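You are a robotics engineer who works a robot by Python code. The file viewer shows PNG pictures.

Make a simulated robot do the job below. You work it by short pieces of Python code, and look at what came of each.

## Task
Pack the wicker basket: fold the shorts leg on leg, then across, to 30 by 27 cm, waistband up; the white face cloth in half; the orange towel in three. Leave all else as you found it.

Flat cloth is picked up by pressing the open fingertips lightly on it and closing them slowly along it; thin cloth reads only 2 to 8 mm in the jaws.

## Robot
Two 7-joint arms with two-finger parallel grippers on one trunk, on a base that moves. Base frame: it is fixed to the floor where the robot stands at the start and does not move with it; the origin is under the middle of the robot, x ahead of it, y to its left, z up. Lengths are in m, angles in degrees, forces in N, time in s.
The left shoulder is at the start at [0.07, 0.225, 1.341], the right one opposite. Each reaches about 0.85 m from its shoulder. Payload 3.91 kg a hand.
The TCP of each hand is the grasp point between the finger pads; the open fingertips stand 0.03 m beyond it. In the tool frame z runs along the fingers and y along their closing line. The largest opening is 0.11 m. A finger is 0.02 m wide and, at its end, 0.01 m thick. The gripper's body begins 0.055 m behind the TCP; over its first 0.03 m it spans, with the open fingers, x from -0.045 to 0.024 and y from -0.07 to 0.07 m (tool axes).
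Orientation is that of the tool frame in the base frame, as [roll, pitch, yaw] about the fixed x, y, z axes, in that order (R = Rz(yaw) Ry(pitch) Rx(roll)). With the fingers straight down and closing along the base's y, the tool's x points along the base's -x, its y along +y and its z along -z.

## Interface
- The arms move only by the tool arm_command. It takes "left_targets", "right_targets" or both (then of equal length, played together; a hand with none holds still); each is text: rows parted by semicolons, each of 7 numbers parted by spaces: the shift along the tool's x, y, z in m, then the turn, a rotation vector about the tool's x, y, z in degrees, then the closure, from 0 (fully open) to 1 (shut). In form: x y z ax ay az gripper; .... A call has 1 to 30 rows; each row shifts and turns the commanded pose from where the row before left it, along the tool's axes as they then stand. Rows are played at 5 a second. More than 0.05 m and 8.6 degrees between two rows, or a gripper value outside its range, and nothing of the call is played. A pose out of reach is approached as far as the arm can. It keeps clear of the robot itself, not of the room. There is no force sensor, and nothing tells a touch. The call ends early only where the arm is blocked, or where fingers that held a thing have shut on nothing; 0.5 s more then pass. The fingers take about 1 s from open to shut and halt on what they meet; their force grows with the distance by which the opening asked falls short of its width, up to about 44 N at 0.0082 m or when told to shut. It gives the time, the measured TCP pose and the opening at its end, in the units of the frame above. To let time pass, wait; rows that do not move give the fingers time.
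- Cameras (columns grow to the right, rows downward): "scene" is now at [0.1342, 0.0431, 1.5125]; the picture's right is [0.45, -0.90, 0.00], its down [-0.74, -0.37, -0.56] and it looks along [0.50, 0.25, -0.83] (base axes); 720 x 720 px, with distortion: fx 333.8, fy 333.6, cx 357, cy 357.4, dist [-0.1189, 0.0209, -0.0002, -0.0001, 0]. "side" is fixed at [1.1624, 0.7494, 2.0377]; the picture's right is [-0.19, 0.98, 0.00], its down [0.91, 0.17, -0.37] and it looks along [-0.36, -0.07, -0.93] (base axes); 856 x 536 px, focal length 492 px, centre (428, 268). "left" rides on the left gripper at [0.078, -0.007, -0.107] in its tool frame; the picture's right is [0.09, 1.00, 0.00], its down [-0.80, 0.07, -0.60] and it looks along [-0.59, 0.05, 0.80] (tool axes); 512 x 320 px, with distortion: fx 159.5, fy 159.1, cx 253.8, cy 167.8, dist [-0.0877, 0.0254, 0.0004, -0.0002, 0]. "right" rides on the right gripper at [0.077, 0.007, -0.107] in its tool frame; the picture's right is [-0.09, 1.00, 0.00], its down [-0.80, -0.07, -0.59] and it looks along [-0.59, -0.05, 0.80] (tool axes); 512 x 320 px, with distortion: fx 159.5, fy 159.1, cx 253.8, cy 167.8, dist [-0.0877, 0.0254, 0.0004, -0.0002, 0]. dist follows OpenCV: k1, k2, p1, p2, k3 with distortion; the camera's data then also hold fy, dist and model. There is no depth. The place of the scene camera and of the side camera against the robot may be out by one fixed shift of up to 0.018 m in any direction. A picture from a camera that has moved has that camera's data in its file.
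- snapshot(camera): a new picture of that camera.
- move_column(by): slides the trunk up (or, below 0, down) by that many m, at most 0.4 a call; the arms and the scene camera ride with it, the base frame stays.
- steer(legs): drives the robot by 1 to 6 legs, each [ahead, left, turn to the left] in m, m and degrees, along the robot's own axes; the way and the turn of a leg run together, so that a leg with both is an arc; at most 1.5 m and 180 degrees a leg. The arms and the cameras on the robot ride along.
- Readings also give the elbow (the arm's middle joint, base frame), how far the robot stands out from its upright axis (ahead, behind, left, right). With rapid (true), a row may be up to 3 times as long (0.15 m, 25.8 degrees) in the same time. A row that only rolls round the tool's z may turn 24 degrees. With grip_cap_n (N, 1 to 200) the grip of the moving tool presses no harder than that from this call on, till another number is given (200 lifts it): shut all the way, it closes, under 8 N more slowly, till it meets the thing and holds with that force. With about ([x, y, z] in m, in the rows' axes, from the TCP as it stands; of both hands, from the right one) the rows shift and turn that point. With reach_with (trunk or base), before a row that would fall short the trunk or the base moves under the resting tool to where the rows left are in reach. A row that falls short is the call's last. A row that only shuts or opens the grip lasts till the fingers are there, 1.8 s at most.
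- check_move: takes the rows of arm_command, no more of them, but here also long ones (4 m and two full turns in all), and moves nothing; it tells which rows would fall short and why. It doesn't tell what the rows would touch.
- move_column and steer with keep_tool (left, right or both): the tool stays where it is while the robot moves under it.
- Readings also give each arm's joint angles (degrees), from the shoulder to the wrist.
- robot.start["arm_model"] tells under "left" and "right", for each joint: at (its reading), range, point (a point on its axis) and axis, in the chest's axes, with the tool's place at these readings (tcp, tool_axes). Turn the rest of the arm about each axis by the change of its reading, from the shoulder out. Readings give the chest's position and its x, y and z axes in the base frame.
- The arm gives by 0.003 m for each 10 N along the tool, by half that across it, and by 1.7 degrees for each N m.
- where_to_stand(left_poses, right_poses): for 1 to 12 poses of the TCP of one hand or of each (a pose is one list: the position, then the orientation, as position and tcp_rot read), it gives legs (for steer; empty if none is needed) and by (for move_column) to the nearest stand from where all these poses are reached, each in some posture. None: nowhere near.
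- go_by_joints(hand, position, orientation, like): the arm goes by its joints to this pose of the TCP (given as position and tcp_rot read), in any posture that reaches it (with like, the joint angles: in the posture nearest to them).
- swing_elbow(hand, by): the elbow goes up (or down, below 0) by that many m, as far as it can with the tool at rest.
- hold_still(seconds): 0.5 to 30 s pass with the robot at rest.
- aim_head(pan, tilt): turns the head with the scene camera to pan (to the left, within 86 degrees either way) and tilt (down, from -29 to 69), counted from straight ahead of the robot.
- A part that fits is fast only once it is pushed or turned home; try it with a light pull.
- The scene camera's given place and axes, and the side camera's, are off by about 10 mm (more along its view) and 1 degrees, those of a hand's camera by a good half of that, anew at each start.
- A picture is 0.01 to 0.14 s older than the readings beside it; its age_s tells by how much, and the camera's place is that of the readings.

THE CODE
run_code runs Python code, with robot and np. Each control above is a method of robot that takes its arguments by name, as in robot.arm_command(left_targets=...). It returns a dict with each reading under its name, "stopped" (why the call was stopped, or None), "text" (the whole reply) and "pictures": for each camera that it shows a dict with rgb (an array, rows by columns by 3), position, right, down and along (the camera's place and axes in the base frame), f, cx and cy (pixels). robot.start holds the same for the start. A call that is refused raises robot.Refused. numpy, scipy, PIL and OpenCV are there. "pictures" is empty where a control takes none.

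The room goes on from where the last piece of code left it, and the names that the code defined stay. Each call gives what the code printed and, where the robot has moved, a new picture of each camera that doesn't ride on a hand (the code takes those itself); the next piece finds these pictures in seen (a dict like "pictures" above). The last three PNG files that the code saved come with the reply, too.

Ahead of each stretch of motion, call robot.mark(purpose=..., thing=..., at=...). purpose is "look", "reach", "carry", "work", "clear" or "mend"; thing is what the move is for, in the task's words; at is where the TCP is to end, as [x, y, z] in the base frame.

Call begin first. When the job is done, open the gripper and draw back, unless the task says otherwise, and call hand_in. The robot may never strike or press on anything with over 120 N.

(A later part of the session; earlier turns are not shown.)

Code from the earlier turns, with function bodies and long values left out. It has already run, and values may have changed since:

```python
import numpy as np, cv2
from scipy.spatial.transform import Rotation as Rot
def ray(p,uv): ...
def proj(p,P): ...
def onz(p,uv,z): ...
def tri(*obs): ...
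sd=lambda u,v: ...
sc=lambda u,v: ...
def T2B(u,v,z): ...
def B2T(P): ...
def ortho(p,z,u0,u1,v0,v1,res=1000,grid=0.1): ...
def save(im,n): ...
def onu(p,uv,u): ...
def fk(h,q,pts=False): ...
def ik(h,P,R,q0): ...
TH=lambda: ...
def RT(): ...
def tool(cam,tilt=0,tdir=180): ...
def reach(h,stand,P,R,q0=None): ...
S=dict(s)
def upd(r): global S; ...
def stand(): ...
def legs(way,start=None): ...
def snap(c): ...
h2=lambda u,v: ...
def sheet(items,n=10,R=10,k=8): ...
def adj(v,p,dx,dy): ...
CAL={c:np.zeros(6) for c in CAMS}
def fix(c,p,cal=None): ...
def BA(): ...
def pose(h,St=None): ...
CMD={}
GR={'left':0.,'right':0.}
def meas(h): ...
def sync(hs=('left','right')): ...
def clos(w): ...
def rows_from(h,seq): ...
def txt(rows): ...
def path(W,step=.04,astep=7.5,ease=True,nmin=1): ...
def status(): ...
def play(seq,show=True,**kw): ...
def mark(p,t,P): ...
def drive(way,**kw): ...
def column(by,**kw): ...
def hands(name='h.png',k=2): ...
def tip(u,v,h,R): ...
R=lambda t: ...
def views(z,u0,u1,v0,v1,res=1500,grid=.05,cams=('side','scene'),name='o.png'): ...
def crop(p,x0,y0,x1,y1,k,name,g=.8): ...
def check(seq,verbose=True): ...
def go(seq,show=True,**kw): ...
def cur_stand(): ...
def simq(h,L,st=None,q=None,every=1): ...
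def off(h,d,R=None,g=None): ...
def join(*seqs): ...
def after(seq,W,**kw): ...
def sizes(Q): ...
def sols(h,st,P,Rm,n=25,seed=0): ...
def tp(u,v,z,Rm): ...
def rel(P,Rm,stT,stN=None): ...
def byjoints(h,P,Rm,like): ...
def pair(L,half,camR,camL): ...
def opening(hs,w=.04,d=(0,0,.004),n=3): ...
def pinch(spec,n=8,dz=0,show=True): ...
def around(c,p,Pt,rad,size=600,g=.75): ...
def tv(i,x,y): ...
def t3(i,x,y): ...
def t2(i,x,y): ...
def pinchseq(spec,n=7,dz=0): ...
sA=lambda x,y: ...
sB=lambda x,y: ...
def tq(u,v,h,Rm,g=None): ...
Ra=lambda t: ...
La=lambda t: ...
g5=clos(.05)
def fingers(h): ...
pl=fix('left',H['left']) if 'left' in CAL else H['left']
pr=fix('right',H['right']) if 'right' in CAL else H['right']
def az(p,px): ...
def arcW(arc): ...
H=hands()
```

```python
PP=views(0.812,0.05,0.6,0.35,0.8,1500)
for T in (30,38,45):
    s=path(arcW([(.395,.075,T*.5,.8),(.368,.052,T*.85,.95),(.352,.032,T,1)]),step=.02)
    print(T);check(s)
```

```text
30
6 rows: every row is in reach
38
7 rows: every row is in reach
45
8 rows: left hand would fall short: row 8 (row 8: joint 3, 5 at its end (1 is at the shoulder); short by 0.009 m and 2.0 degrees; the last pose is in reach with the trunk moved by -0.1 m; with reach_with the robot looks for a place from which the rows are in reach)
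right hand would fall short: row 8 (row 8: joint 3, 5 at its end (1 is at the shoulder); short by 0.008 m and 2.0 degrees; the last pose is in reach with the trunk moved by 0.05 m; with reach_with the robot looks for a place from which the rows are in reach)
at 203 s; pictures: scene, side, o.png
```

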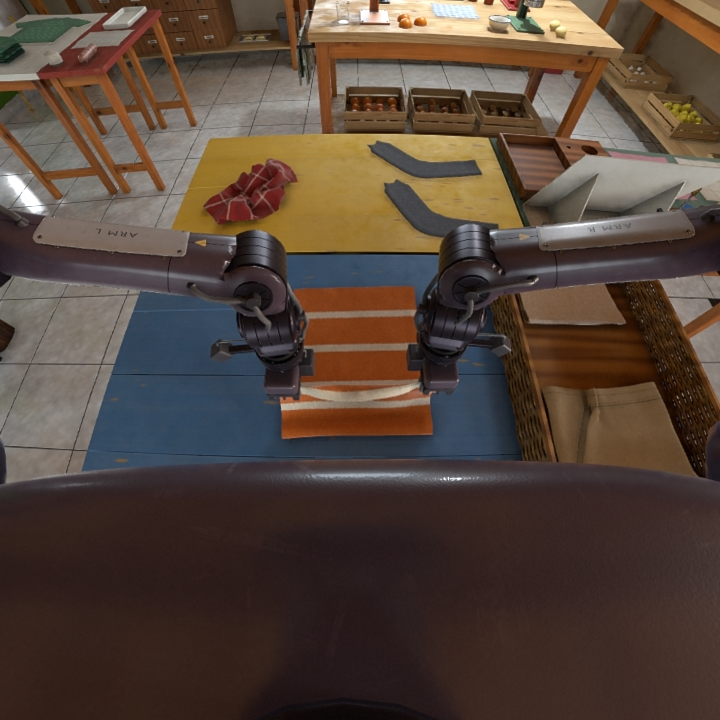

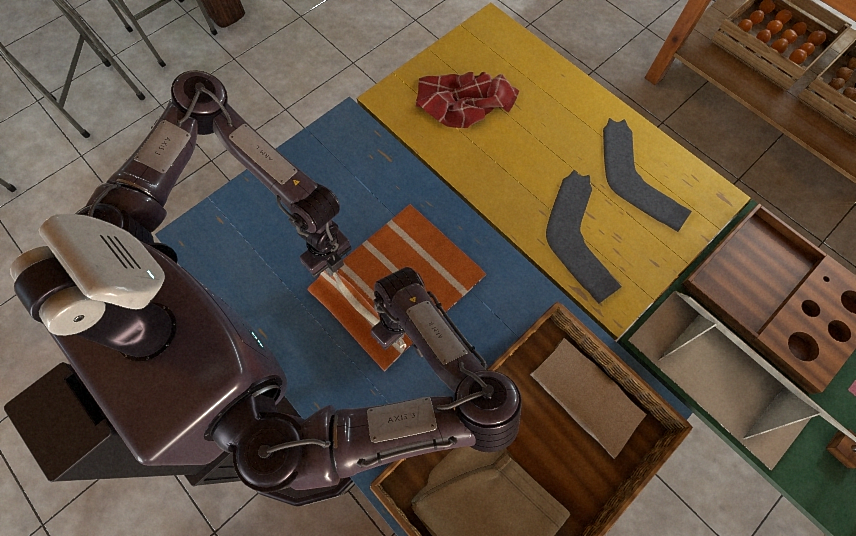

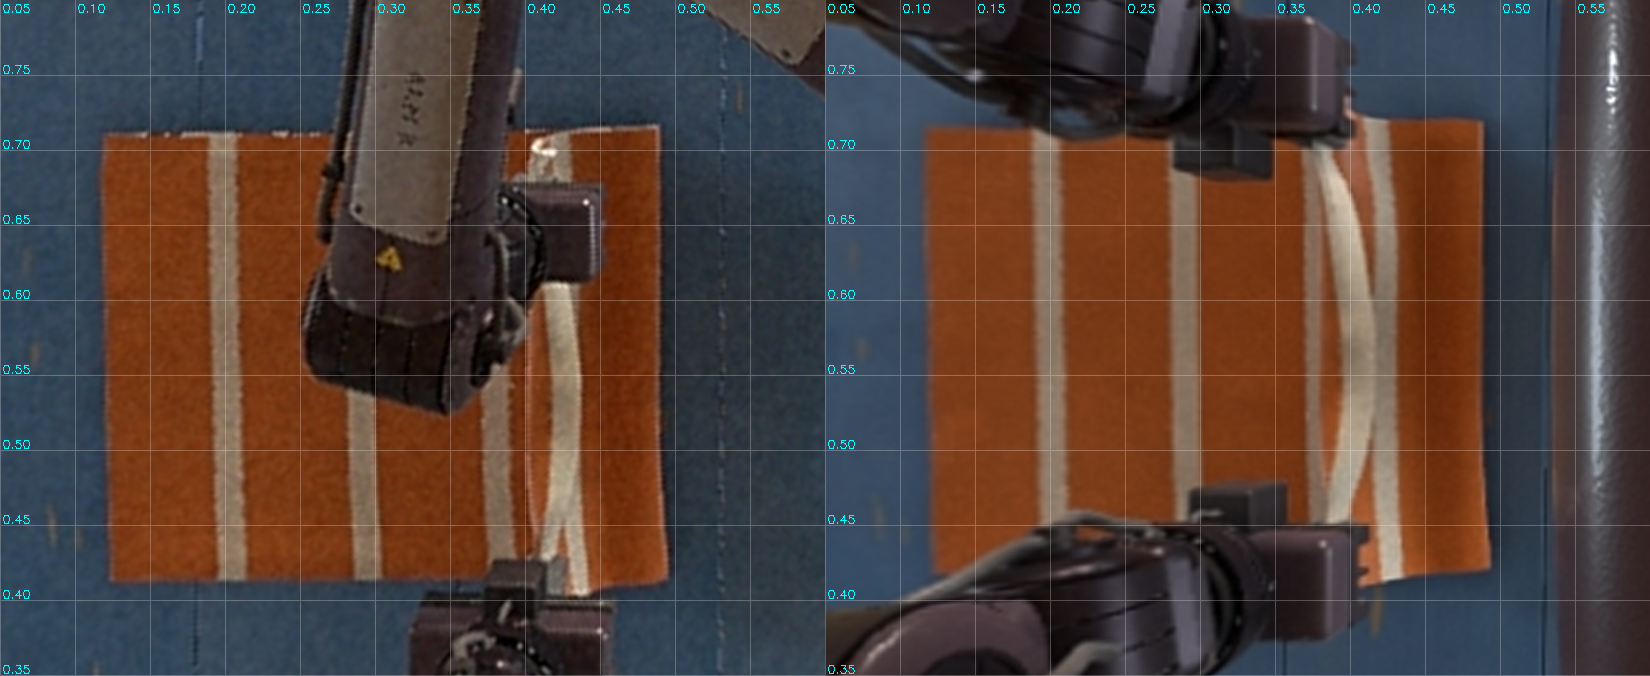

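```python
T=36
W=arcW([(.392,.074,T*.5,.7),(.366,.050,T*.85,.8),(.349,.027,T,.85)])
go(path(W,step=.02))
H=hands()
PP=views(0.815,0.05,0.6,0.35,0.8,1500)
```

```text
["left joints allow a turn about the tool's z of: [230.0, -130.0]", "right joints allow a turn about the tool's z of: [130.0, -230.0]"]
left T [0.3388 0.4482 0.8531] err mm [-0.8  0.3  0.1] ang 0.1 w 0.0044 elb [0.41 0.34 1.25] q [  83.    2. -133.   53.  -75.   47.   46.]
right T [0.3346 0.6858 0.8533] err mm [ 0.9 -0.   0.3] ang 0.4 w 0.0044 elb [0.41 0.79 1.24] q [  82.    5. -131.   53.  -76.   45.   44.]
stand [  0.7743   0.5593 180.45  ] chest z 1.2959 t 206.0
at 206 s; pictures: scene, side, h.png, o.png
```

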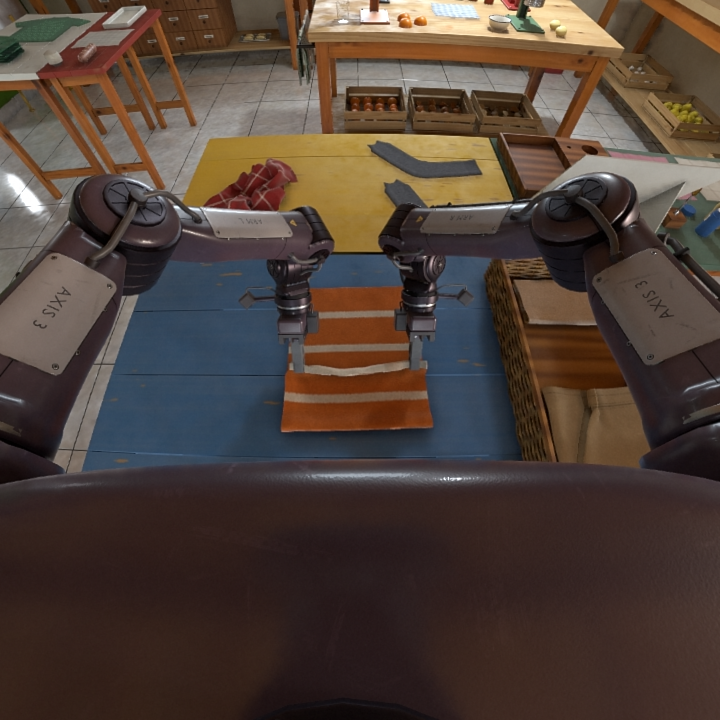

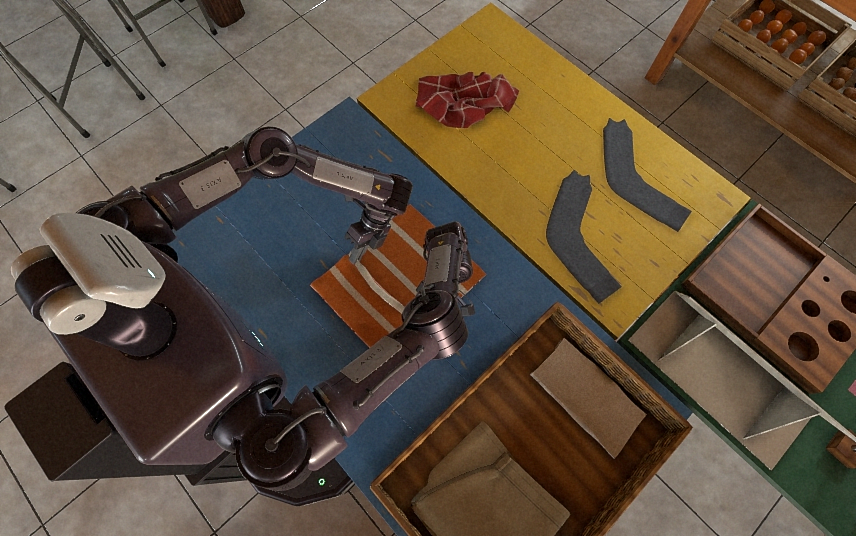

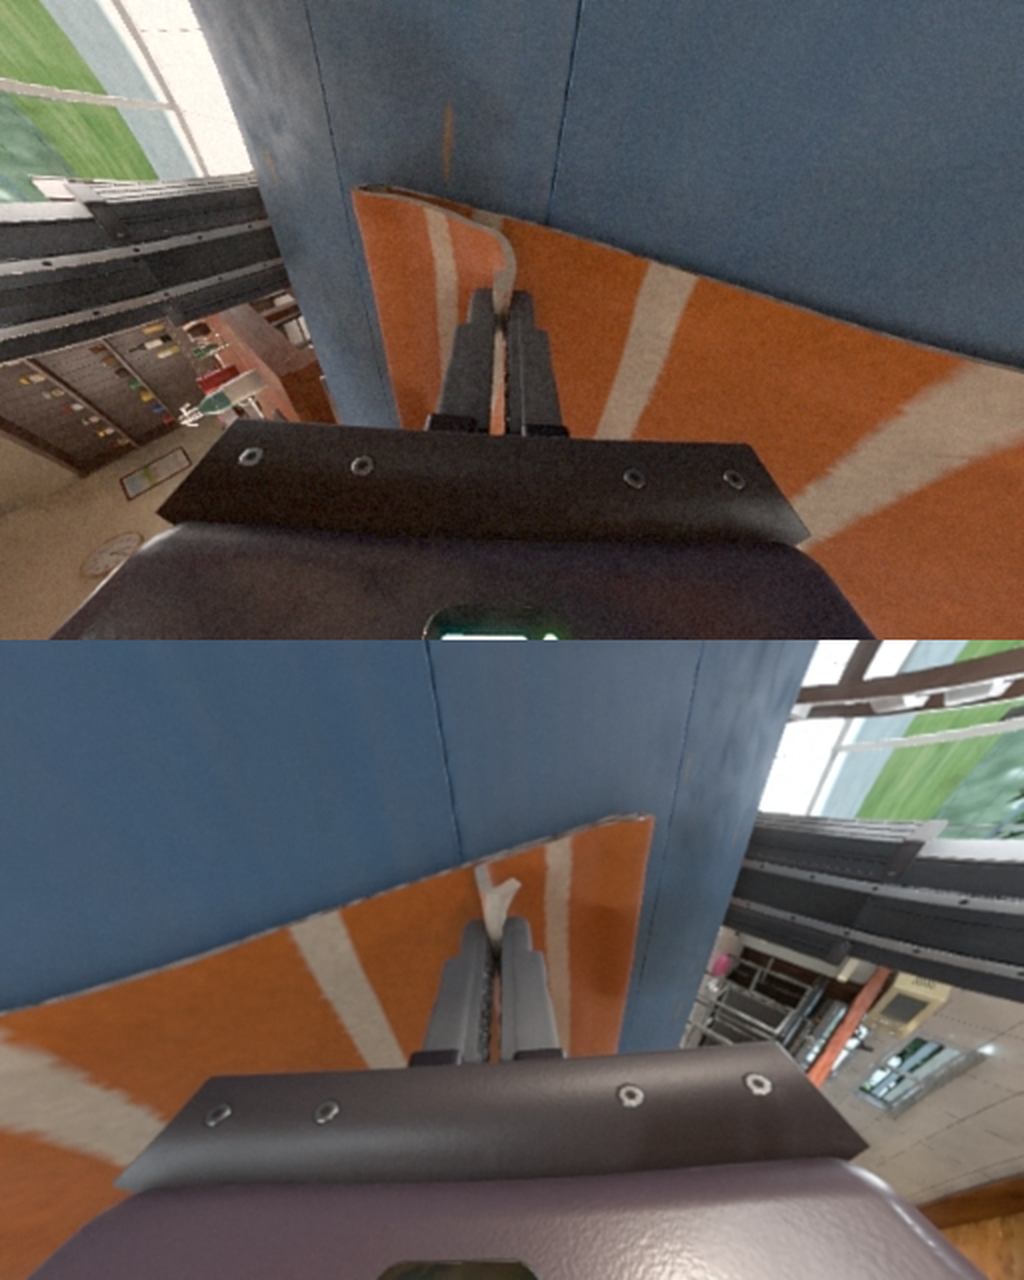

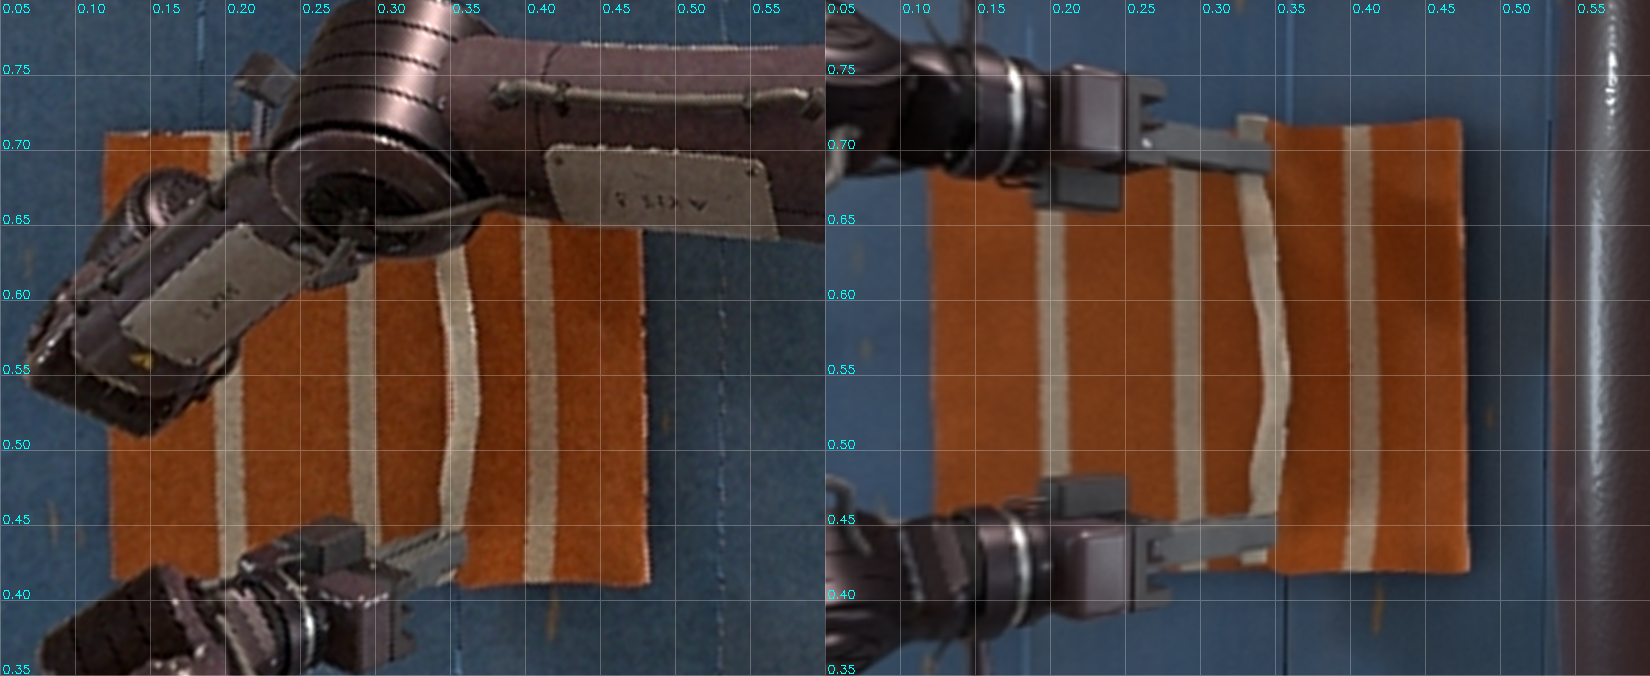

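```python
mark('clear','orange towel',(.32,.565,.85))
def both(u,h,t,g,vl=.448,vr=.685,td=0,du=.002):
    return tq(u+du,vl,h,tool(-90,t,td),g),tq(u-du,vr,h,tool(90,t,td),g)
def WW(L):
    q=[both(*x) for x in L];return {'left':[a for a,b in q],'right':[b for a,b in q]}
s=path(WW([(.345,.023,34,clos(.012)),(.342,.024,30,clos(.03)),(.335,.026,22,clos(.05))]),step=.01,astep=4,nmin=5)
go(s)
H=hands()
PP=views(0.815,0.05,0.6,0.35,0.8,1500)
```

```text
["left joints allow a turn about the tool's z of: [240.0, -120.0]", "right joints allow a turn about the tool's z of: [120.0, -240.0]"]
left T [0.3303 0.4486 0.8563] err mm [1.2 0.6 1.8] ang 0.4 w 0.0504 elb [0.41 0.28 1.27] q [  86.   14. -124.   72.  -67.   25.   58.]
right T [0.327  0.6853 0.8556] err mm [1.9 0.3 1.1] ang 0.2 w 0.0496 elb [0.41 0.85 1.26] q [  86.   17. -123.   73.  -68.   24.   56.]
stand [  0.7743   0.5593 180.45  ] chest z 1.2959 t 208.0
at 208 s; pictures: scene, side, h.png, o.png
```

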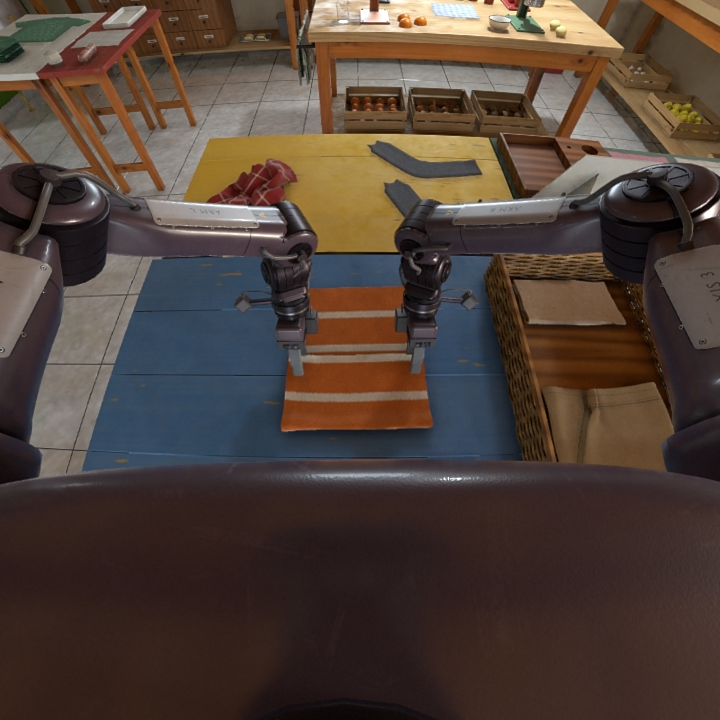

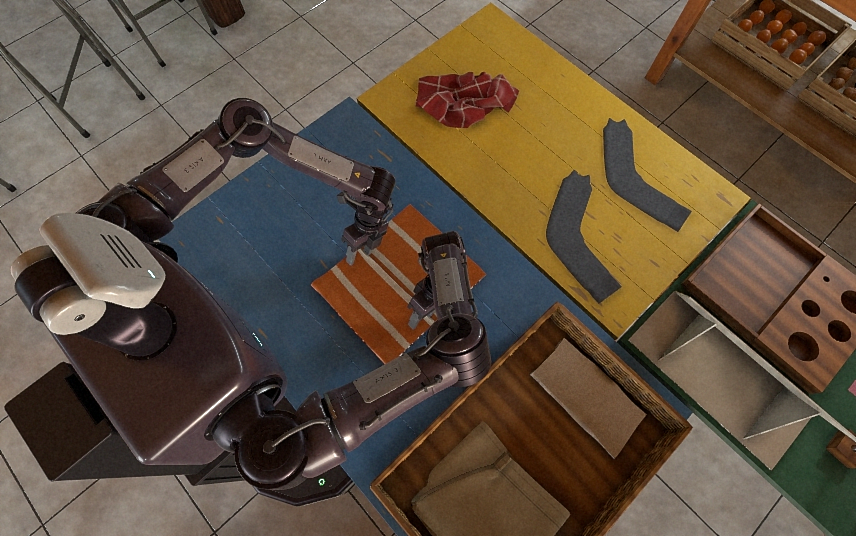

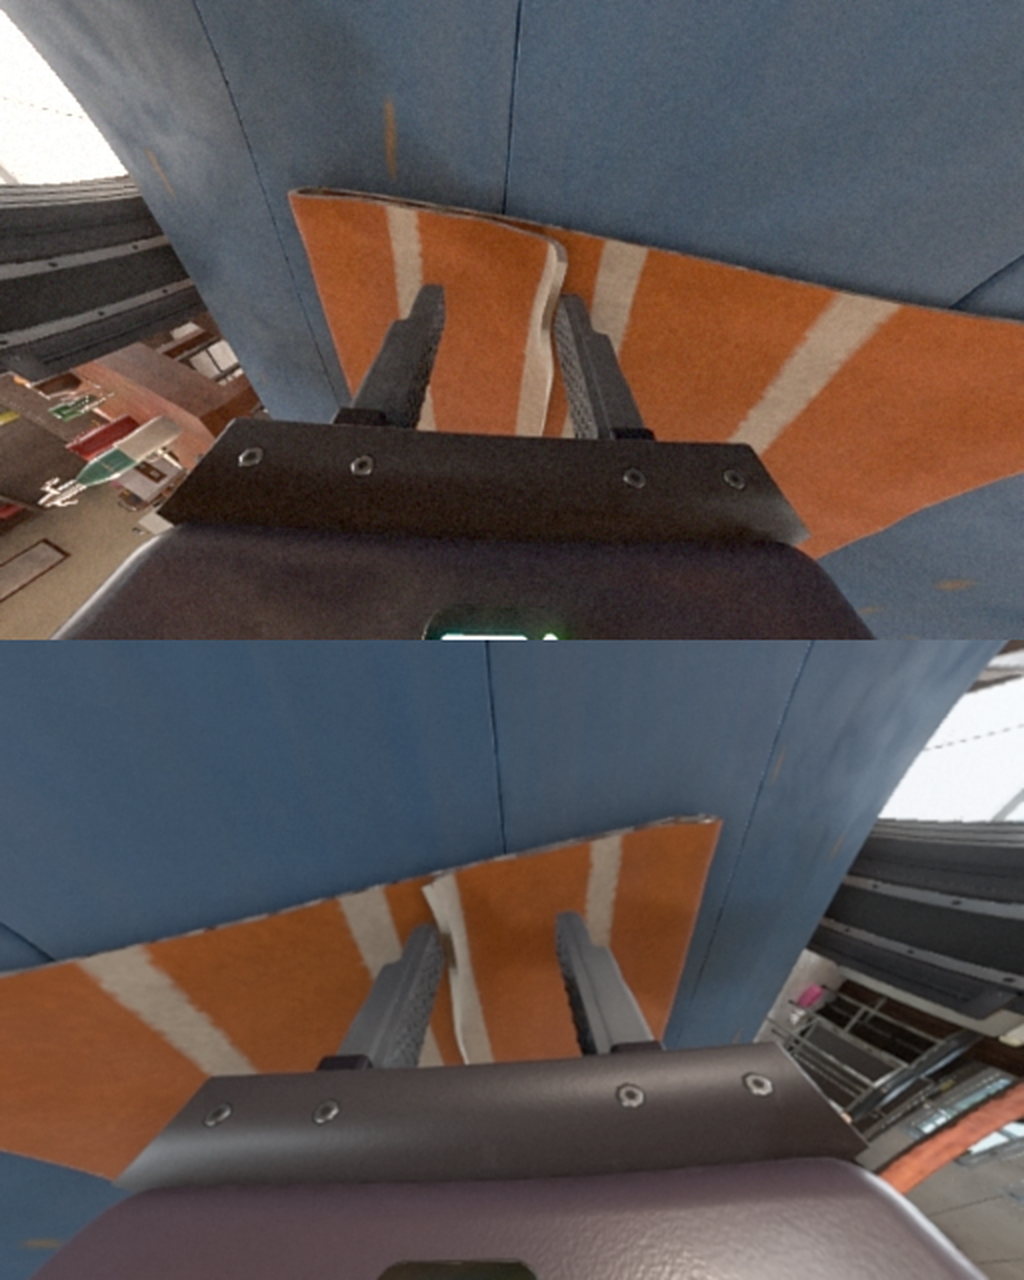

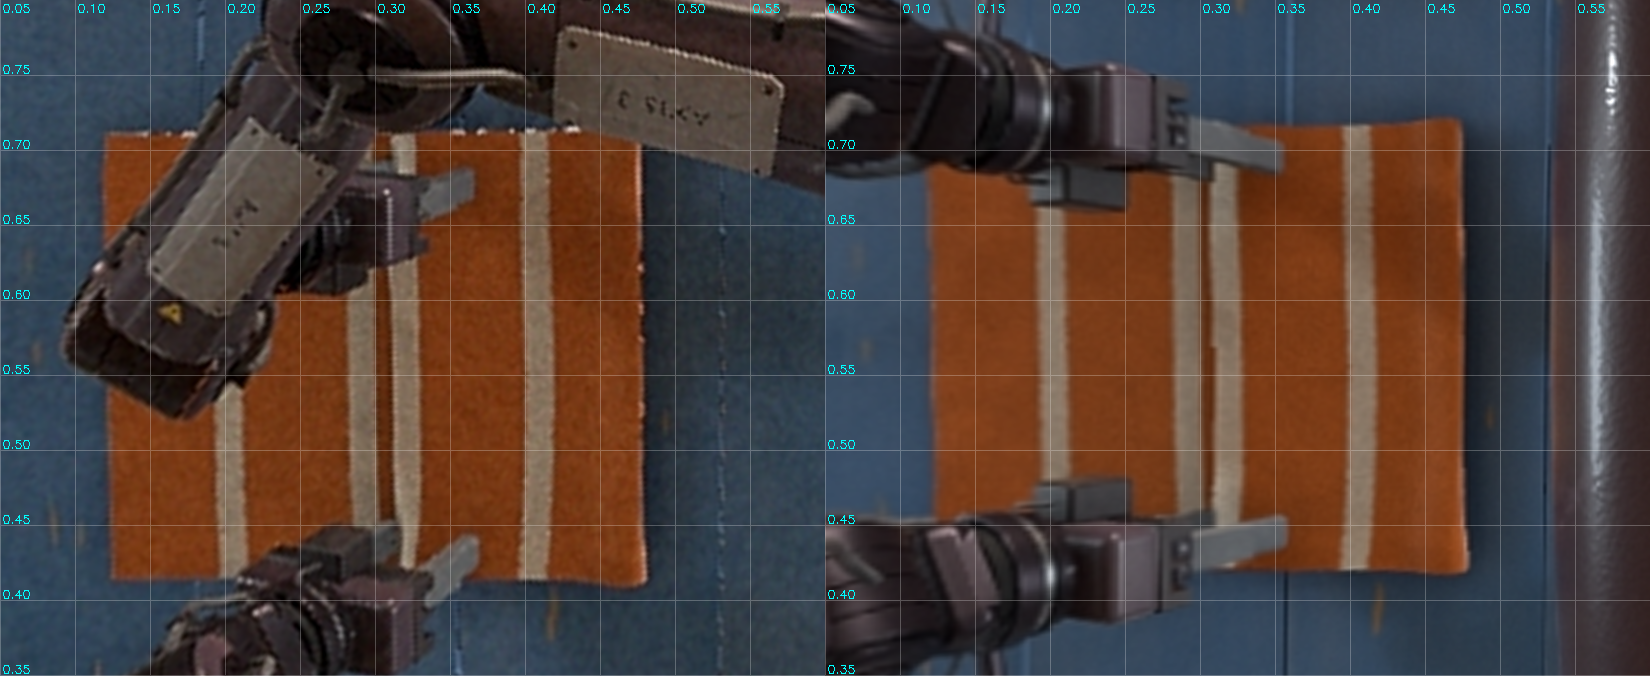

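```python
s=path(WW([(.31,.03,16,g5,.447,.685),(.24,.045,6,g5,.444,.684),(.165,.035,0,g5,.442,.684),(.142,.016,0,g5,.441,.684)]),step=.035)
s2=after(s,WW([(.142,-.002,0,g5,.441,.684)]),step=.01)
ok=check(s2)
if ok:
    mark('reach','orange towel',(.142,.562,.83))
    go(s)
    H=hands()
    PP=views(0.815,0.05,0.6,0.35,0.8,1500)
```

```text
10 rows: every row is in reach
["left joints allow a turn about the tool's z of: [230.0, -140.0]", "right joints allow a turn about the tool's z of: [140.0, -230.0]"]
left T [0.1445 0.4418 0.8478] err mm [0.5 0.8 1.8] ang 0.2 w 0.0504 elb [0.41 0.37 1.23] q [  80.   -3. -133.   29.  -56.   30.   45.]
right T [0.1411 0.6832 0.8469] err mm [ 1.1 -0.8  0.9] ang 0.0 w 0.0496 elb [0.41 0.75 1.23] q [  79.   -3. -131.   26.  -58.   29.   42.]
stand [  0.7743   0.5593 180.45  ] chest z 1.2965 t 210.6
at 211 s; pictures: scene, side, h.png, o.png
```

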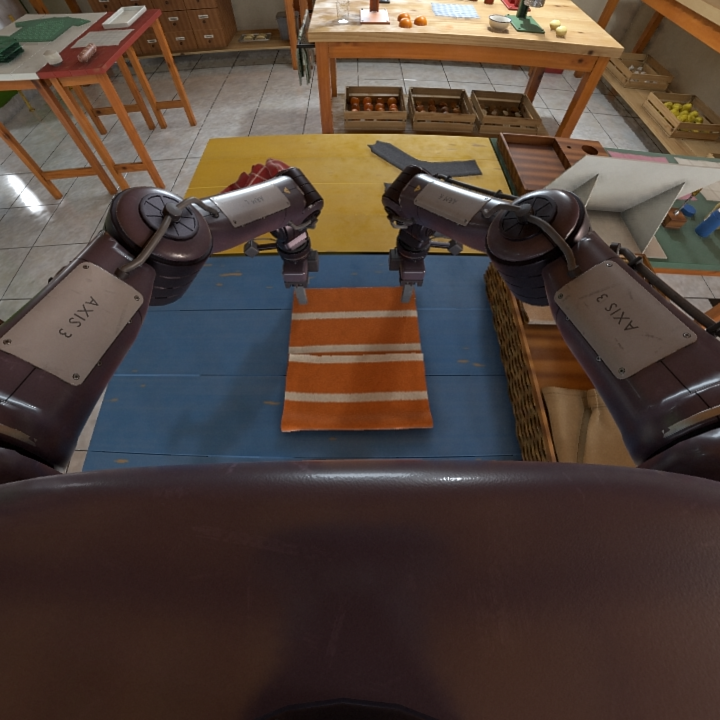

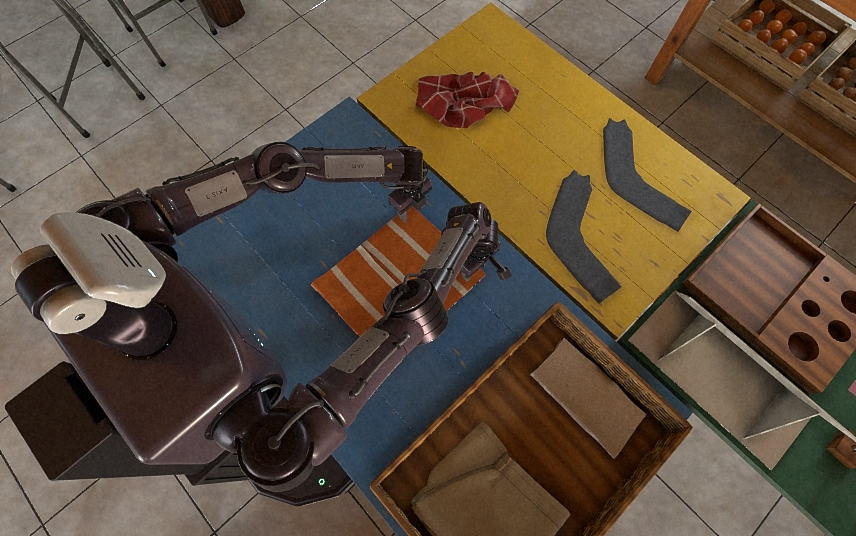

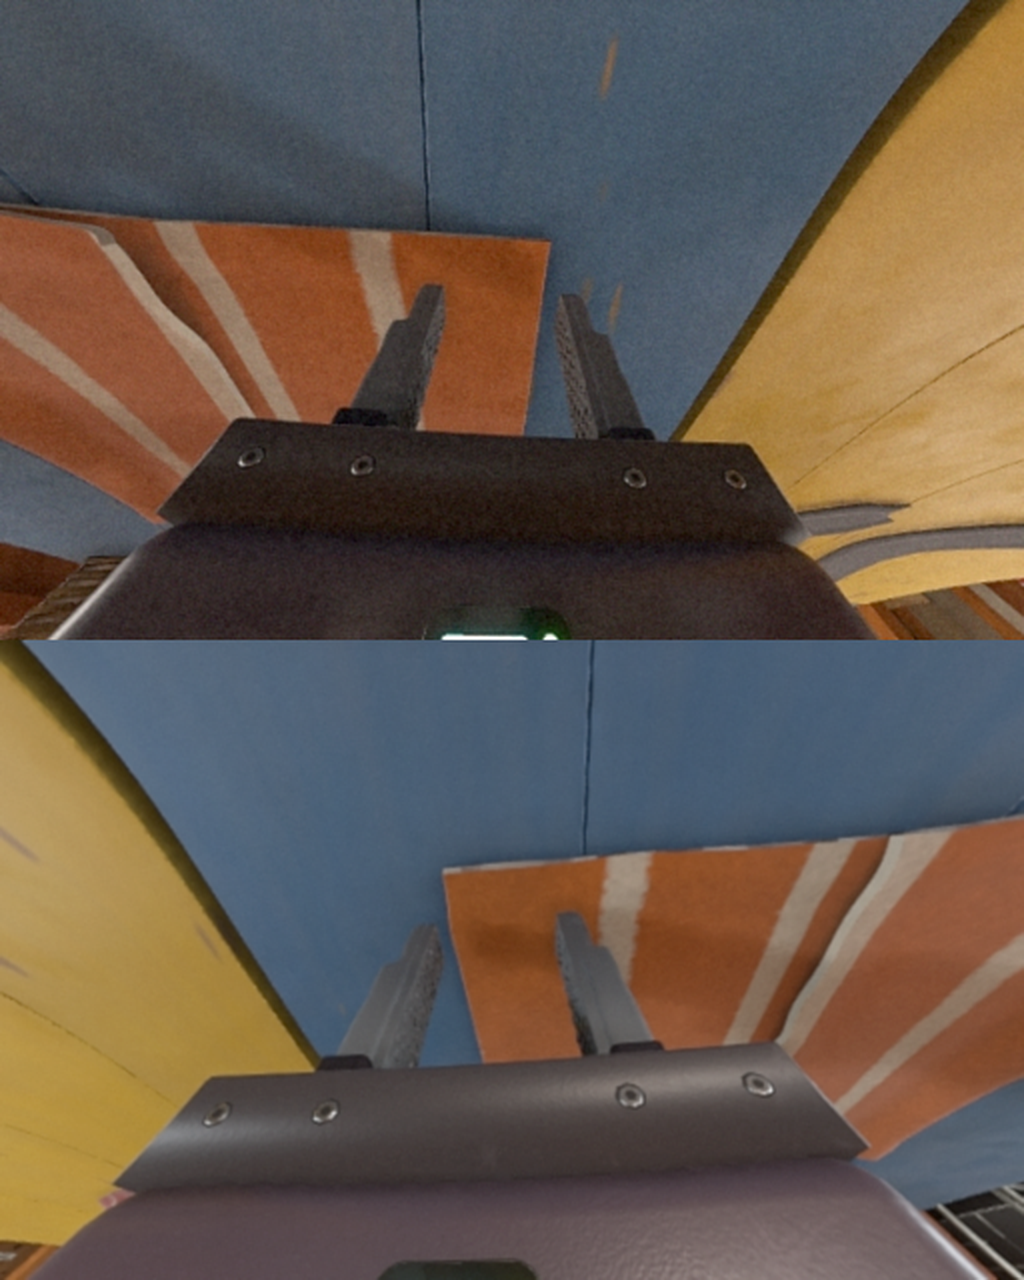

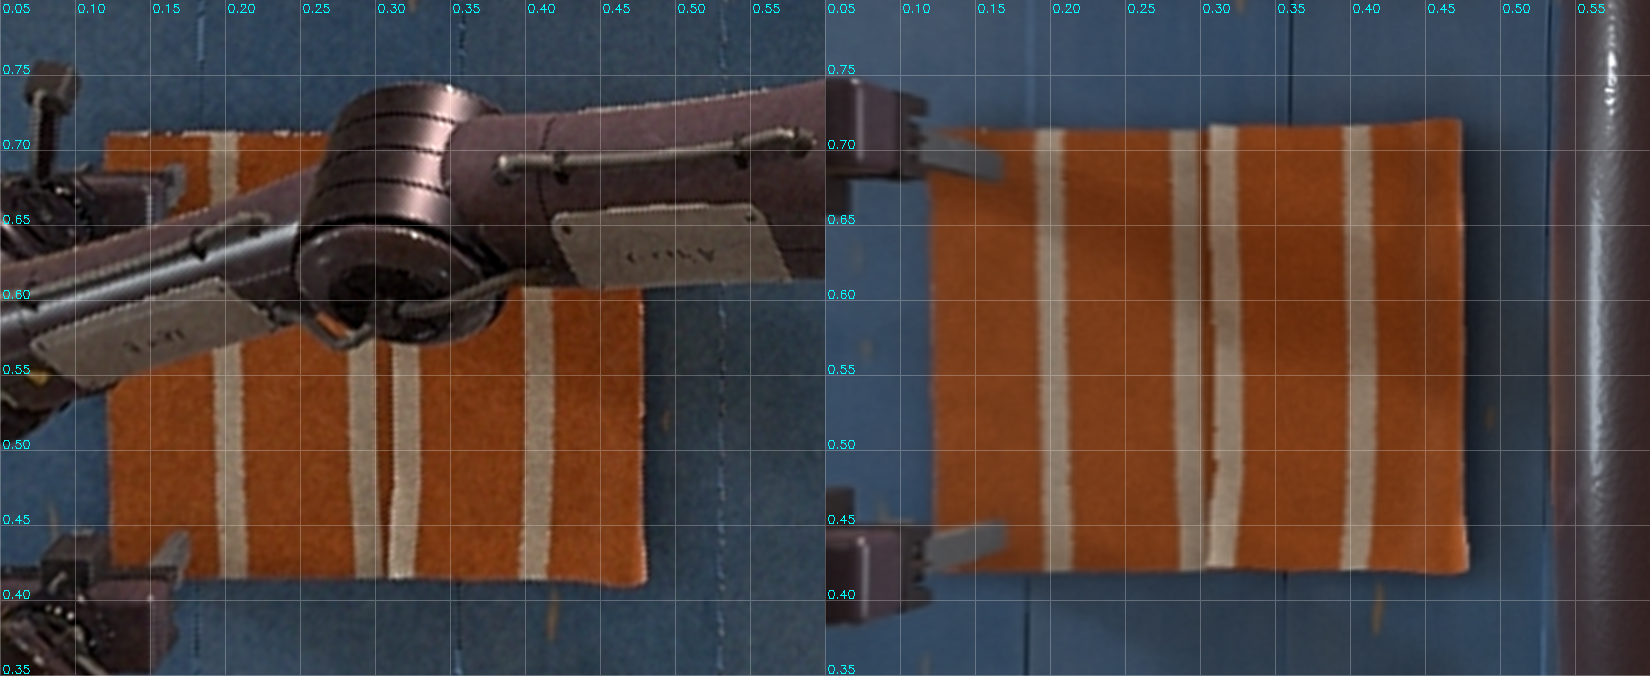

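```python
def then_pinch(s,spec,n=7,dz=0):
    sv=dict(CMD),dict(GR)
    for h,q in s.items(): CMD[h]=q[-1][:2];GR[h]=q[-1][2]
    try: p=pinchseq(spec,n=n,dz=dz)
    finally: CMD.update(sv[0]);GR.update(sv[1])
    return join(s,p)
mark('reach','orange towel',(.161,.562,.829))
s=path(WW([(.142,-.001,0,g5,.441,.684)]),step=.012,nmin=2)
go(then_pinch(s,{'left':(.019,0),'right':(.019,0)}))
H=hands()
```

```text
["left joints allow a turn about the tool's z of: [230.0, -160.0]", "right joints allow a turn about the tool's z of: [160.0, -230.0]"]
left T [0.1632 0.4413 0.8335] err mm [0.2 0.3 4.5] ang 0.5 w 0.0076 elb [0.41 0.34 1.23] q [  80.    2. -126.   37.  -57.   21.   45.]
right T [0.1599 0.6843 0.8336] err mm [0.9 0.3 4.6] ang 0.5 w 0.008 elb [0.41 0.78 1.23] q [  79.    3. -125.   37.  -58.   20.   44.]
stand [  0.7742   0.5592 180.45  ] chest z 1.2964 t 213.3
at 213 s; pictures: scene, side, h.png
```

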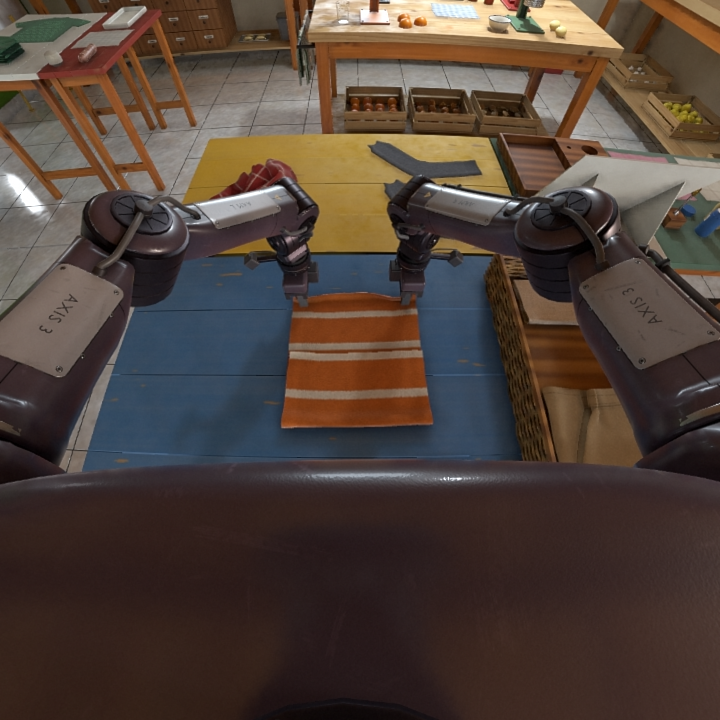

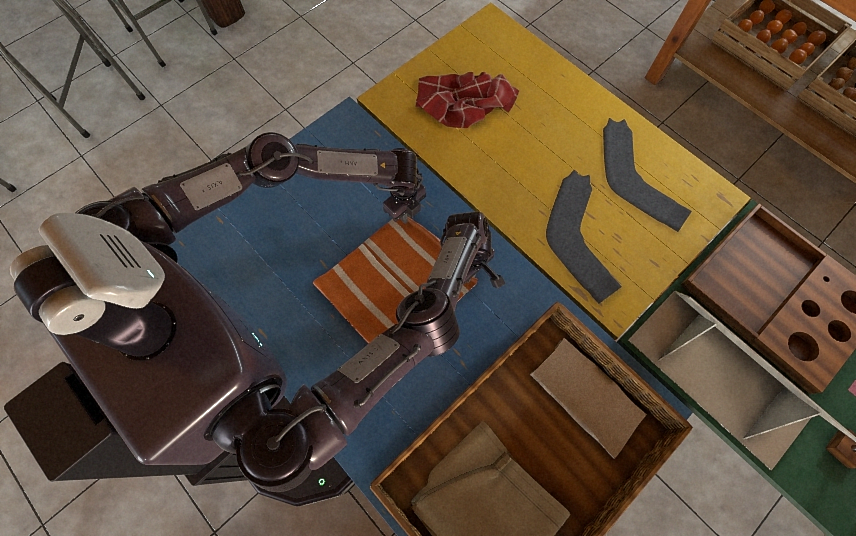

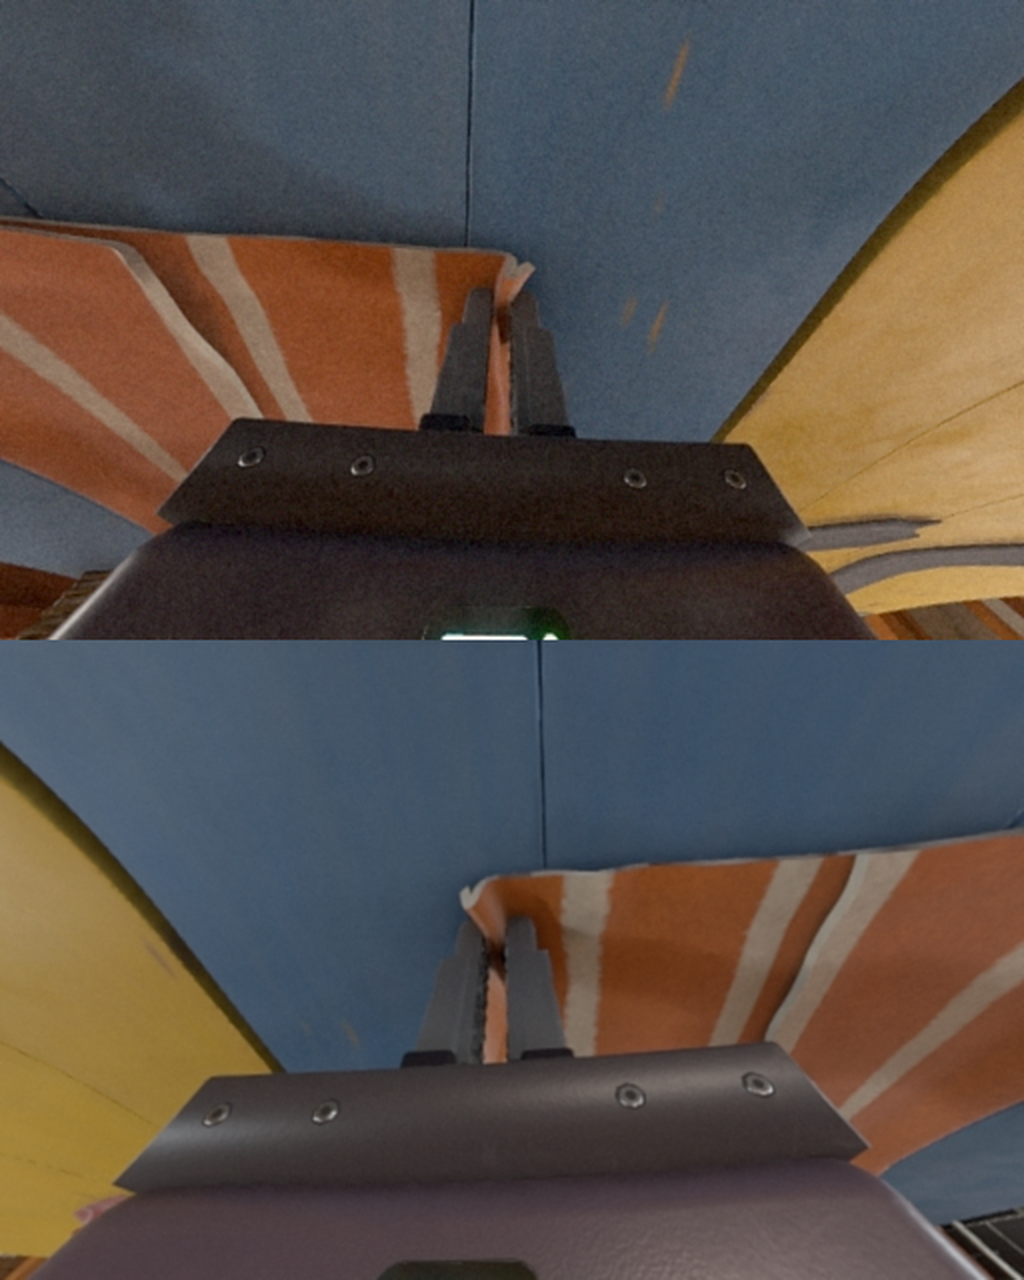

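```python
PP=views(0.815,0.05,0.6,0.35,0.8,1500)
def arc2(T,ue):
    return [(.166,.02,0),(.19,.058,0),(.245,.092,.15*T),(.31,.10,.35*T),(.372,.08,.65*T),(ue-.014,.052,.9*T),(ue,.032,T)]
for T in (25,32,38):
    s=path(WW([(u,h,t,1,.441,.685,180,.001) for u,h,t in arc2(T,.42)]),step=.022)
    print(T);check(s)
```

```text
25
17 rows: every row is in reach
32
17 rows: every row is in reach
38
17 rows: every row is in reach
at 213 s; pictures: scene, side, o.png
```

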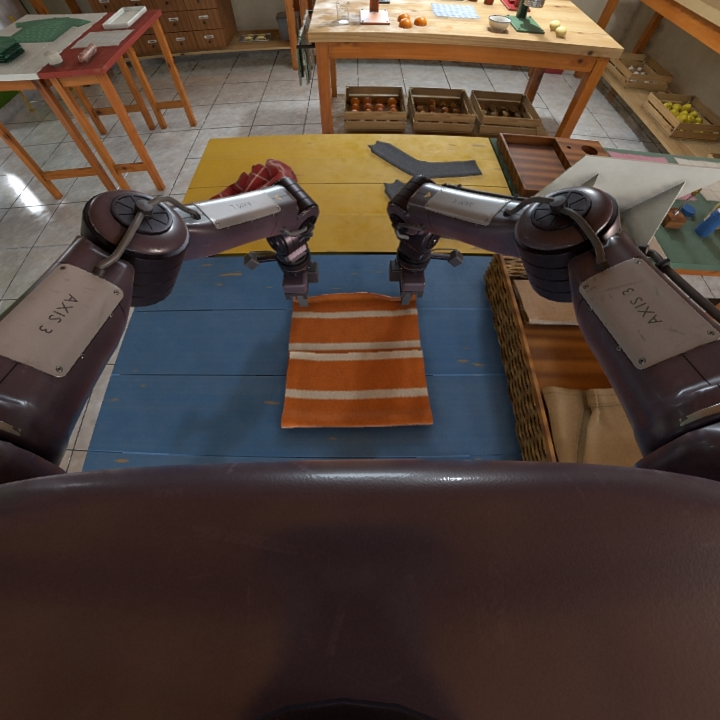

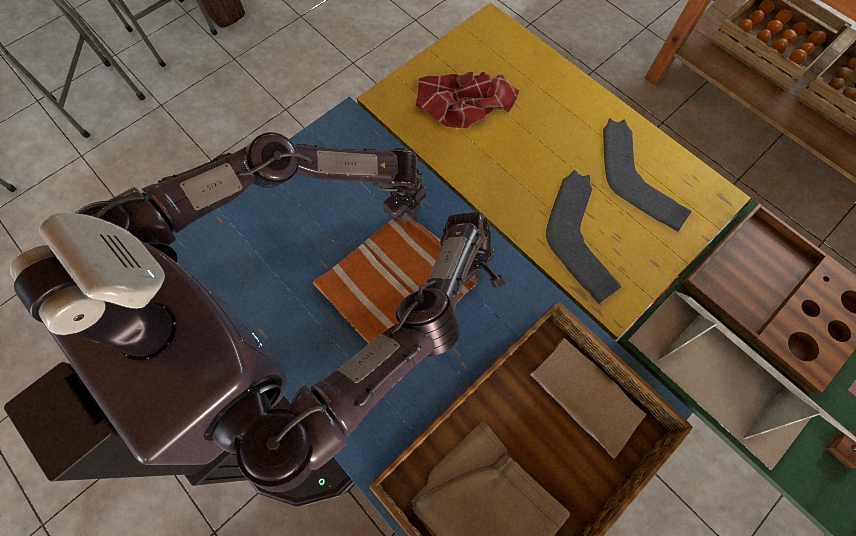

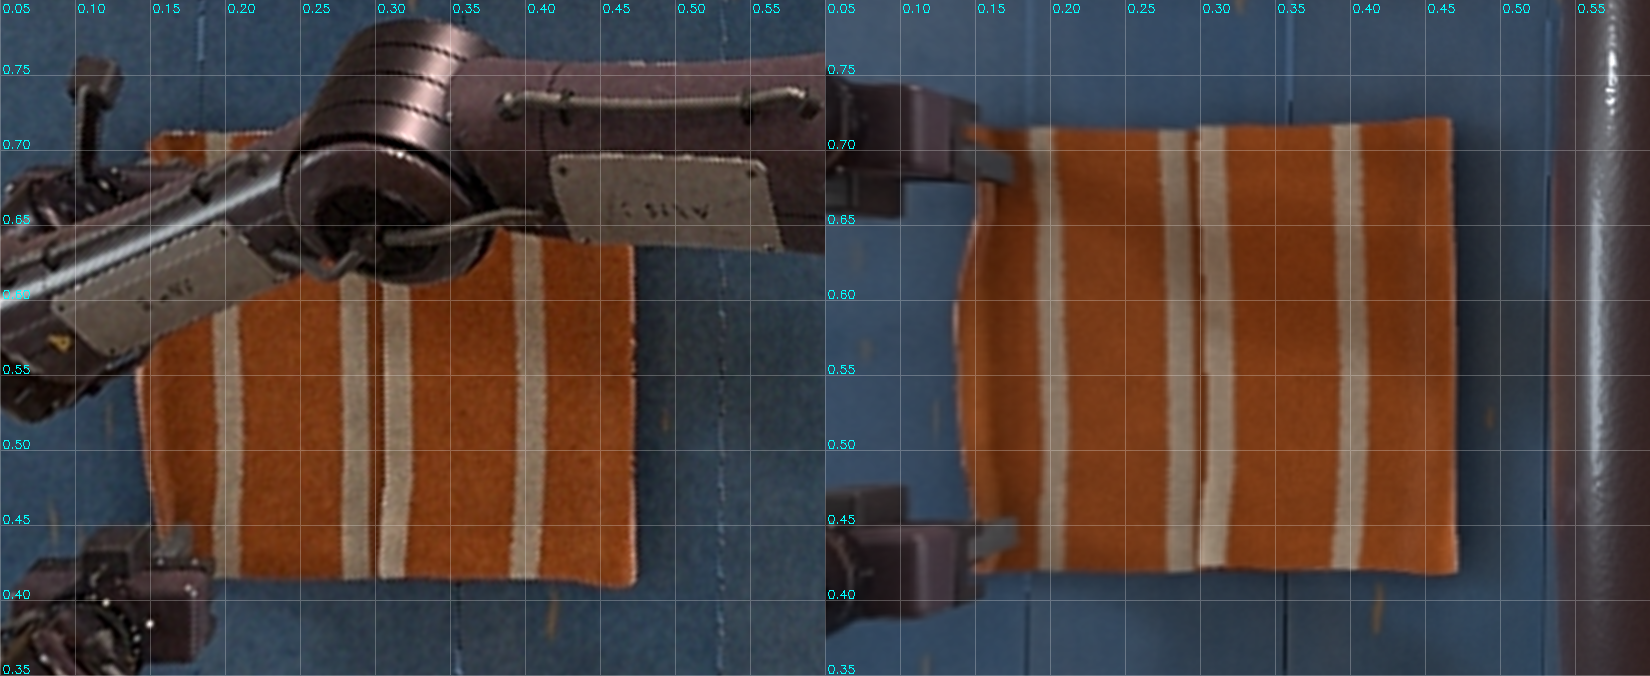

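```python
mark('work','orange towel',(.43,.563,.856))
s=path(WW([(u,h,t,1,.441,.685,180,.001) for u,h,t in arc2(35,.417)]),step=.022)
go(s)
H=hands()
PP=views(0.818,0.2,0.6,0.35,0.8,1800)
```

```text
["left joints allow a turn about the tool's z of: [280.0, -290.0]", "right joints allow a turn about the tool's z of: [290.0, -280.0]"]
left T [0.4309 0.4418 0.8593] err mm [0.9 0.8 1.1] ang 0.1 w 0.004 elb [0.44 0.21 1.24] q [  81.   27. -133.  124.  -50.  -66.   87.]
right T [0.4287 0.685  0.8589] err mm [0.7 0.  0.7] ang 0.1 w 0.004 elb [0.44 0.92 1.24] q [  80.   30. -133.  124.  -47.  -67.   82.]
stand [  0.7743   0.5593 180.45  ] chest z 1.2953 t 217.9
at 218 s; pictures: scene, side, h.png, o.png
```

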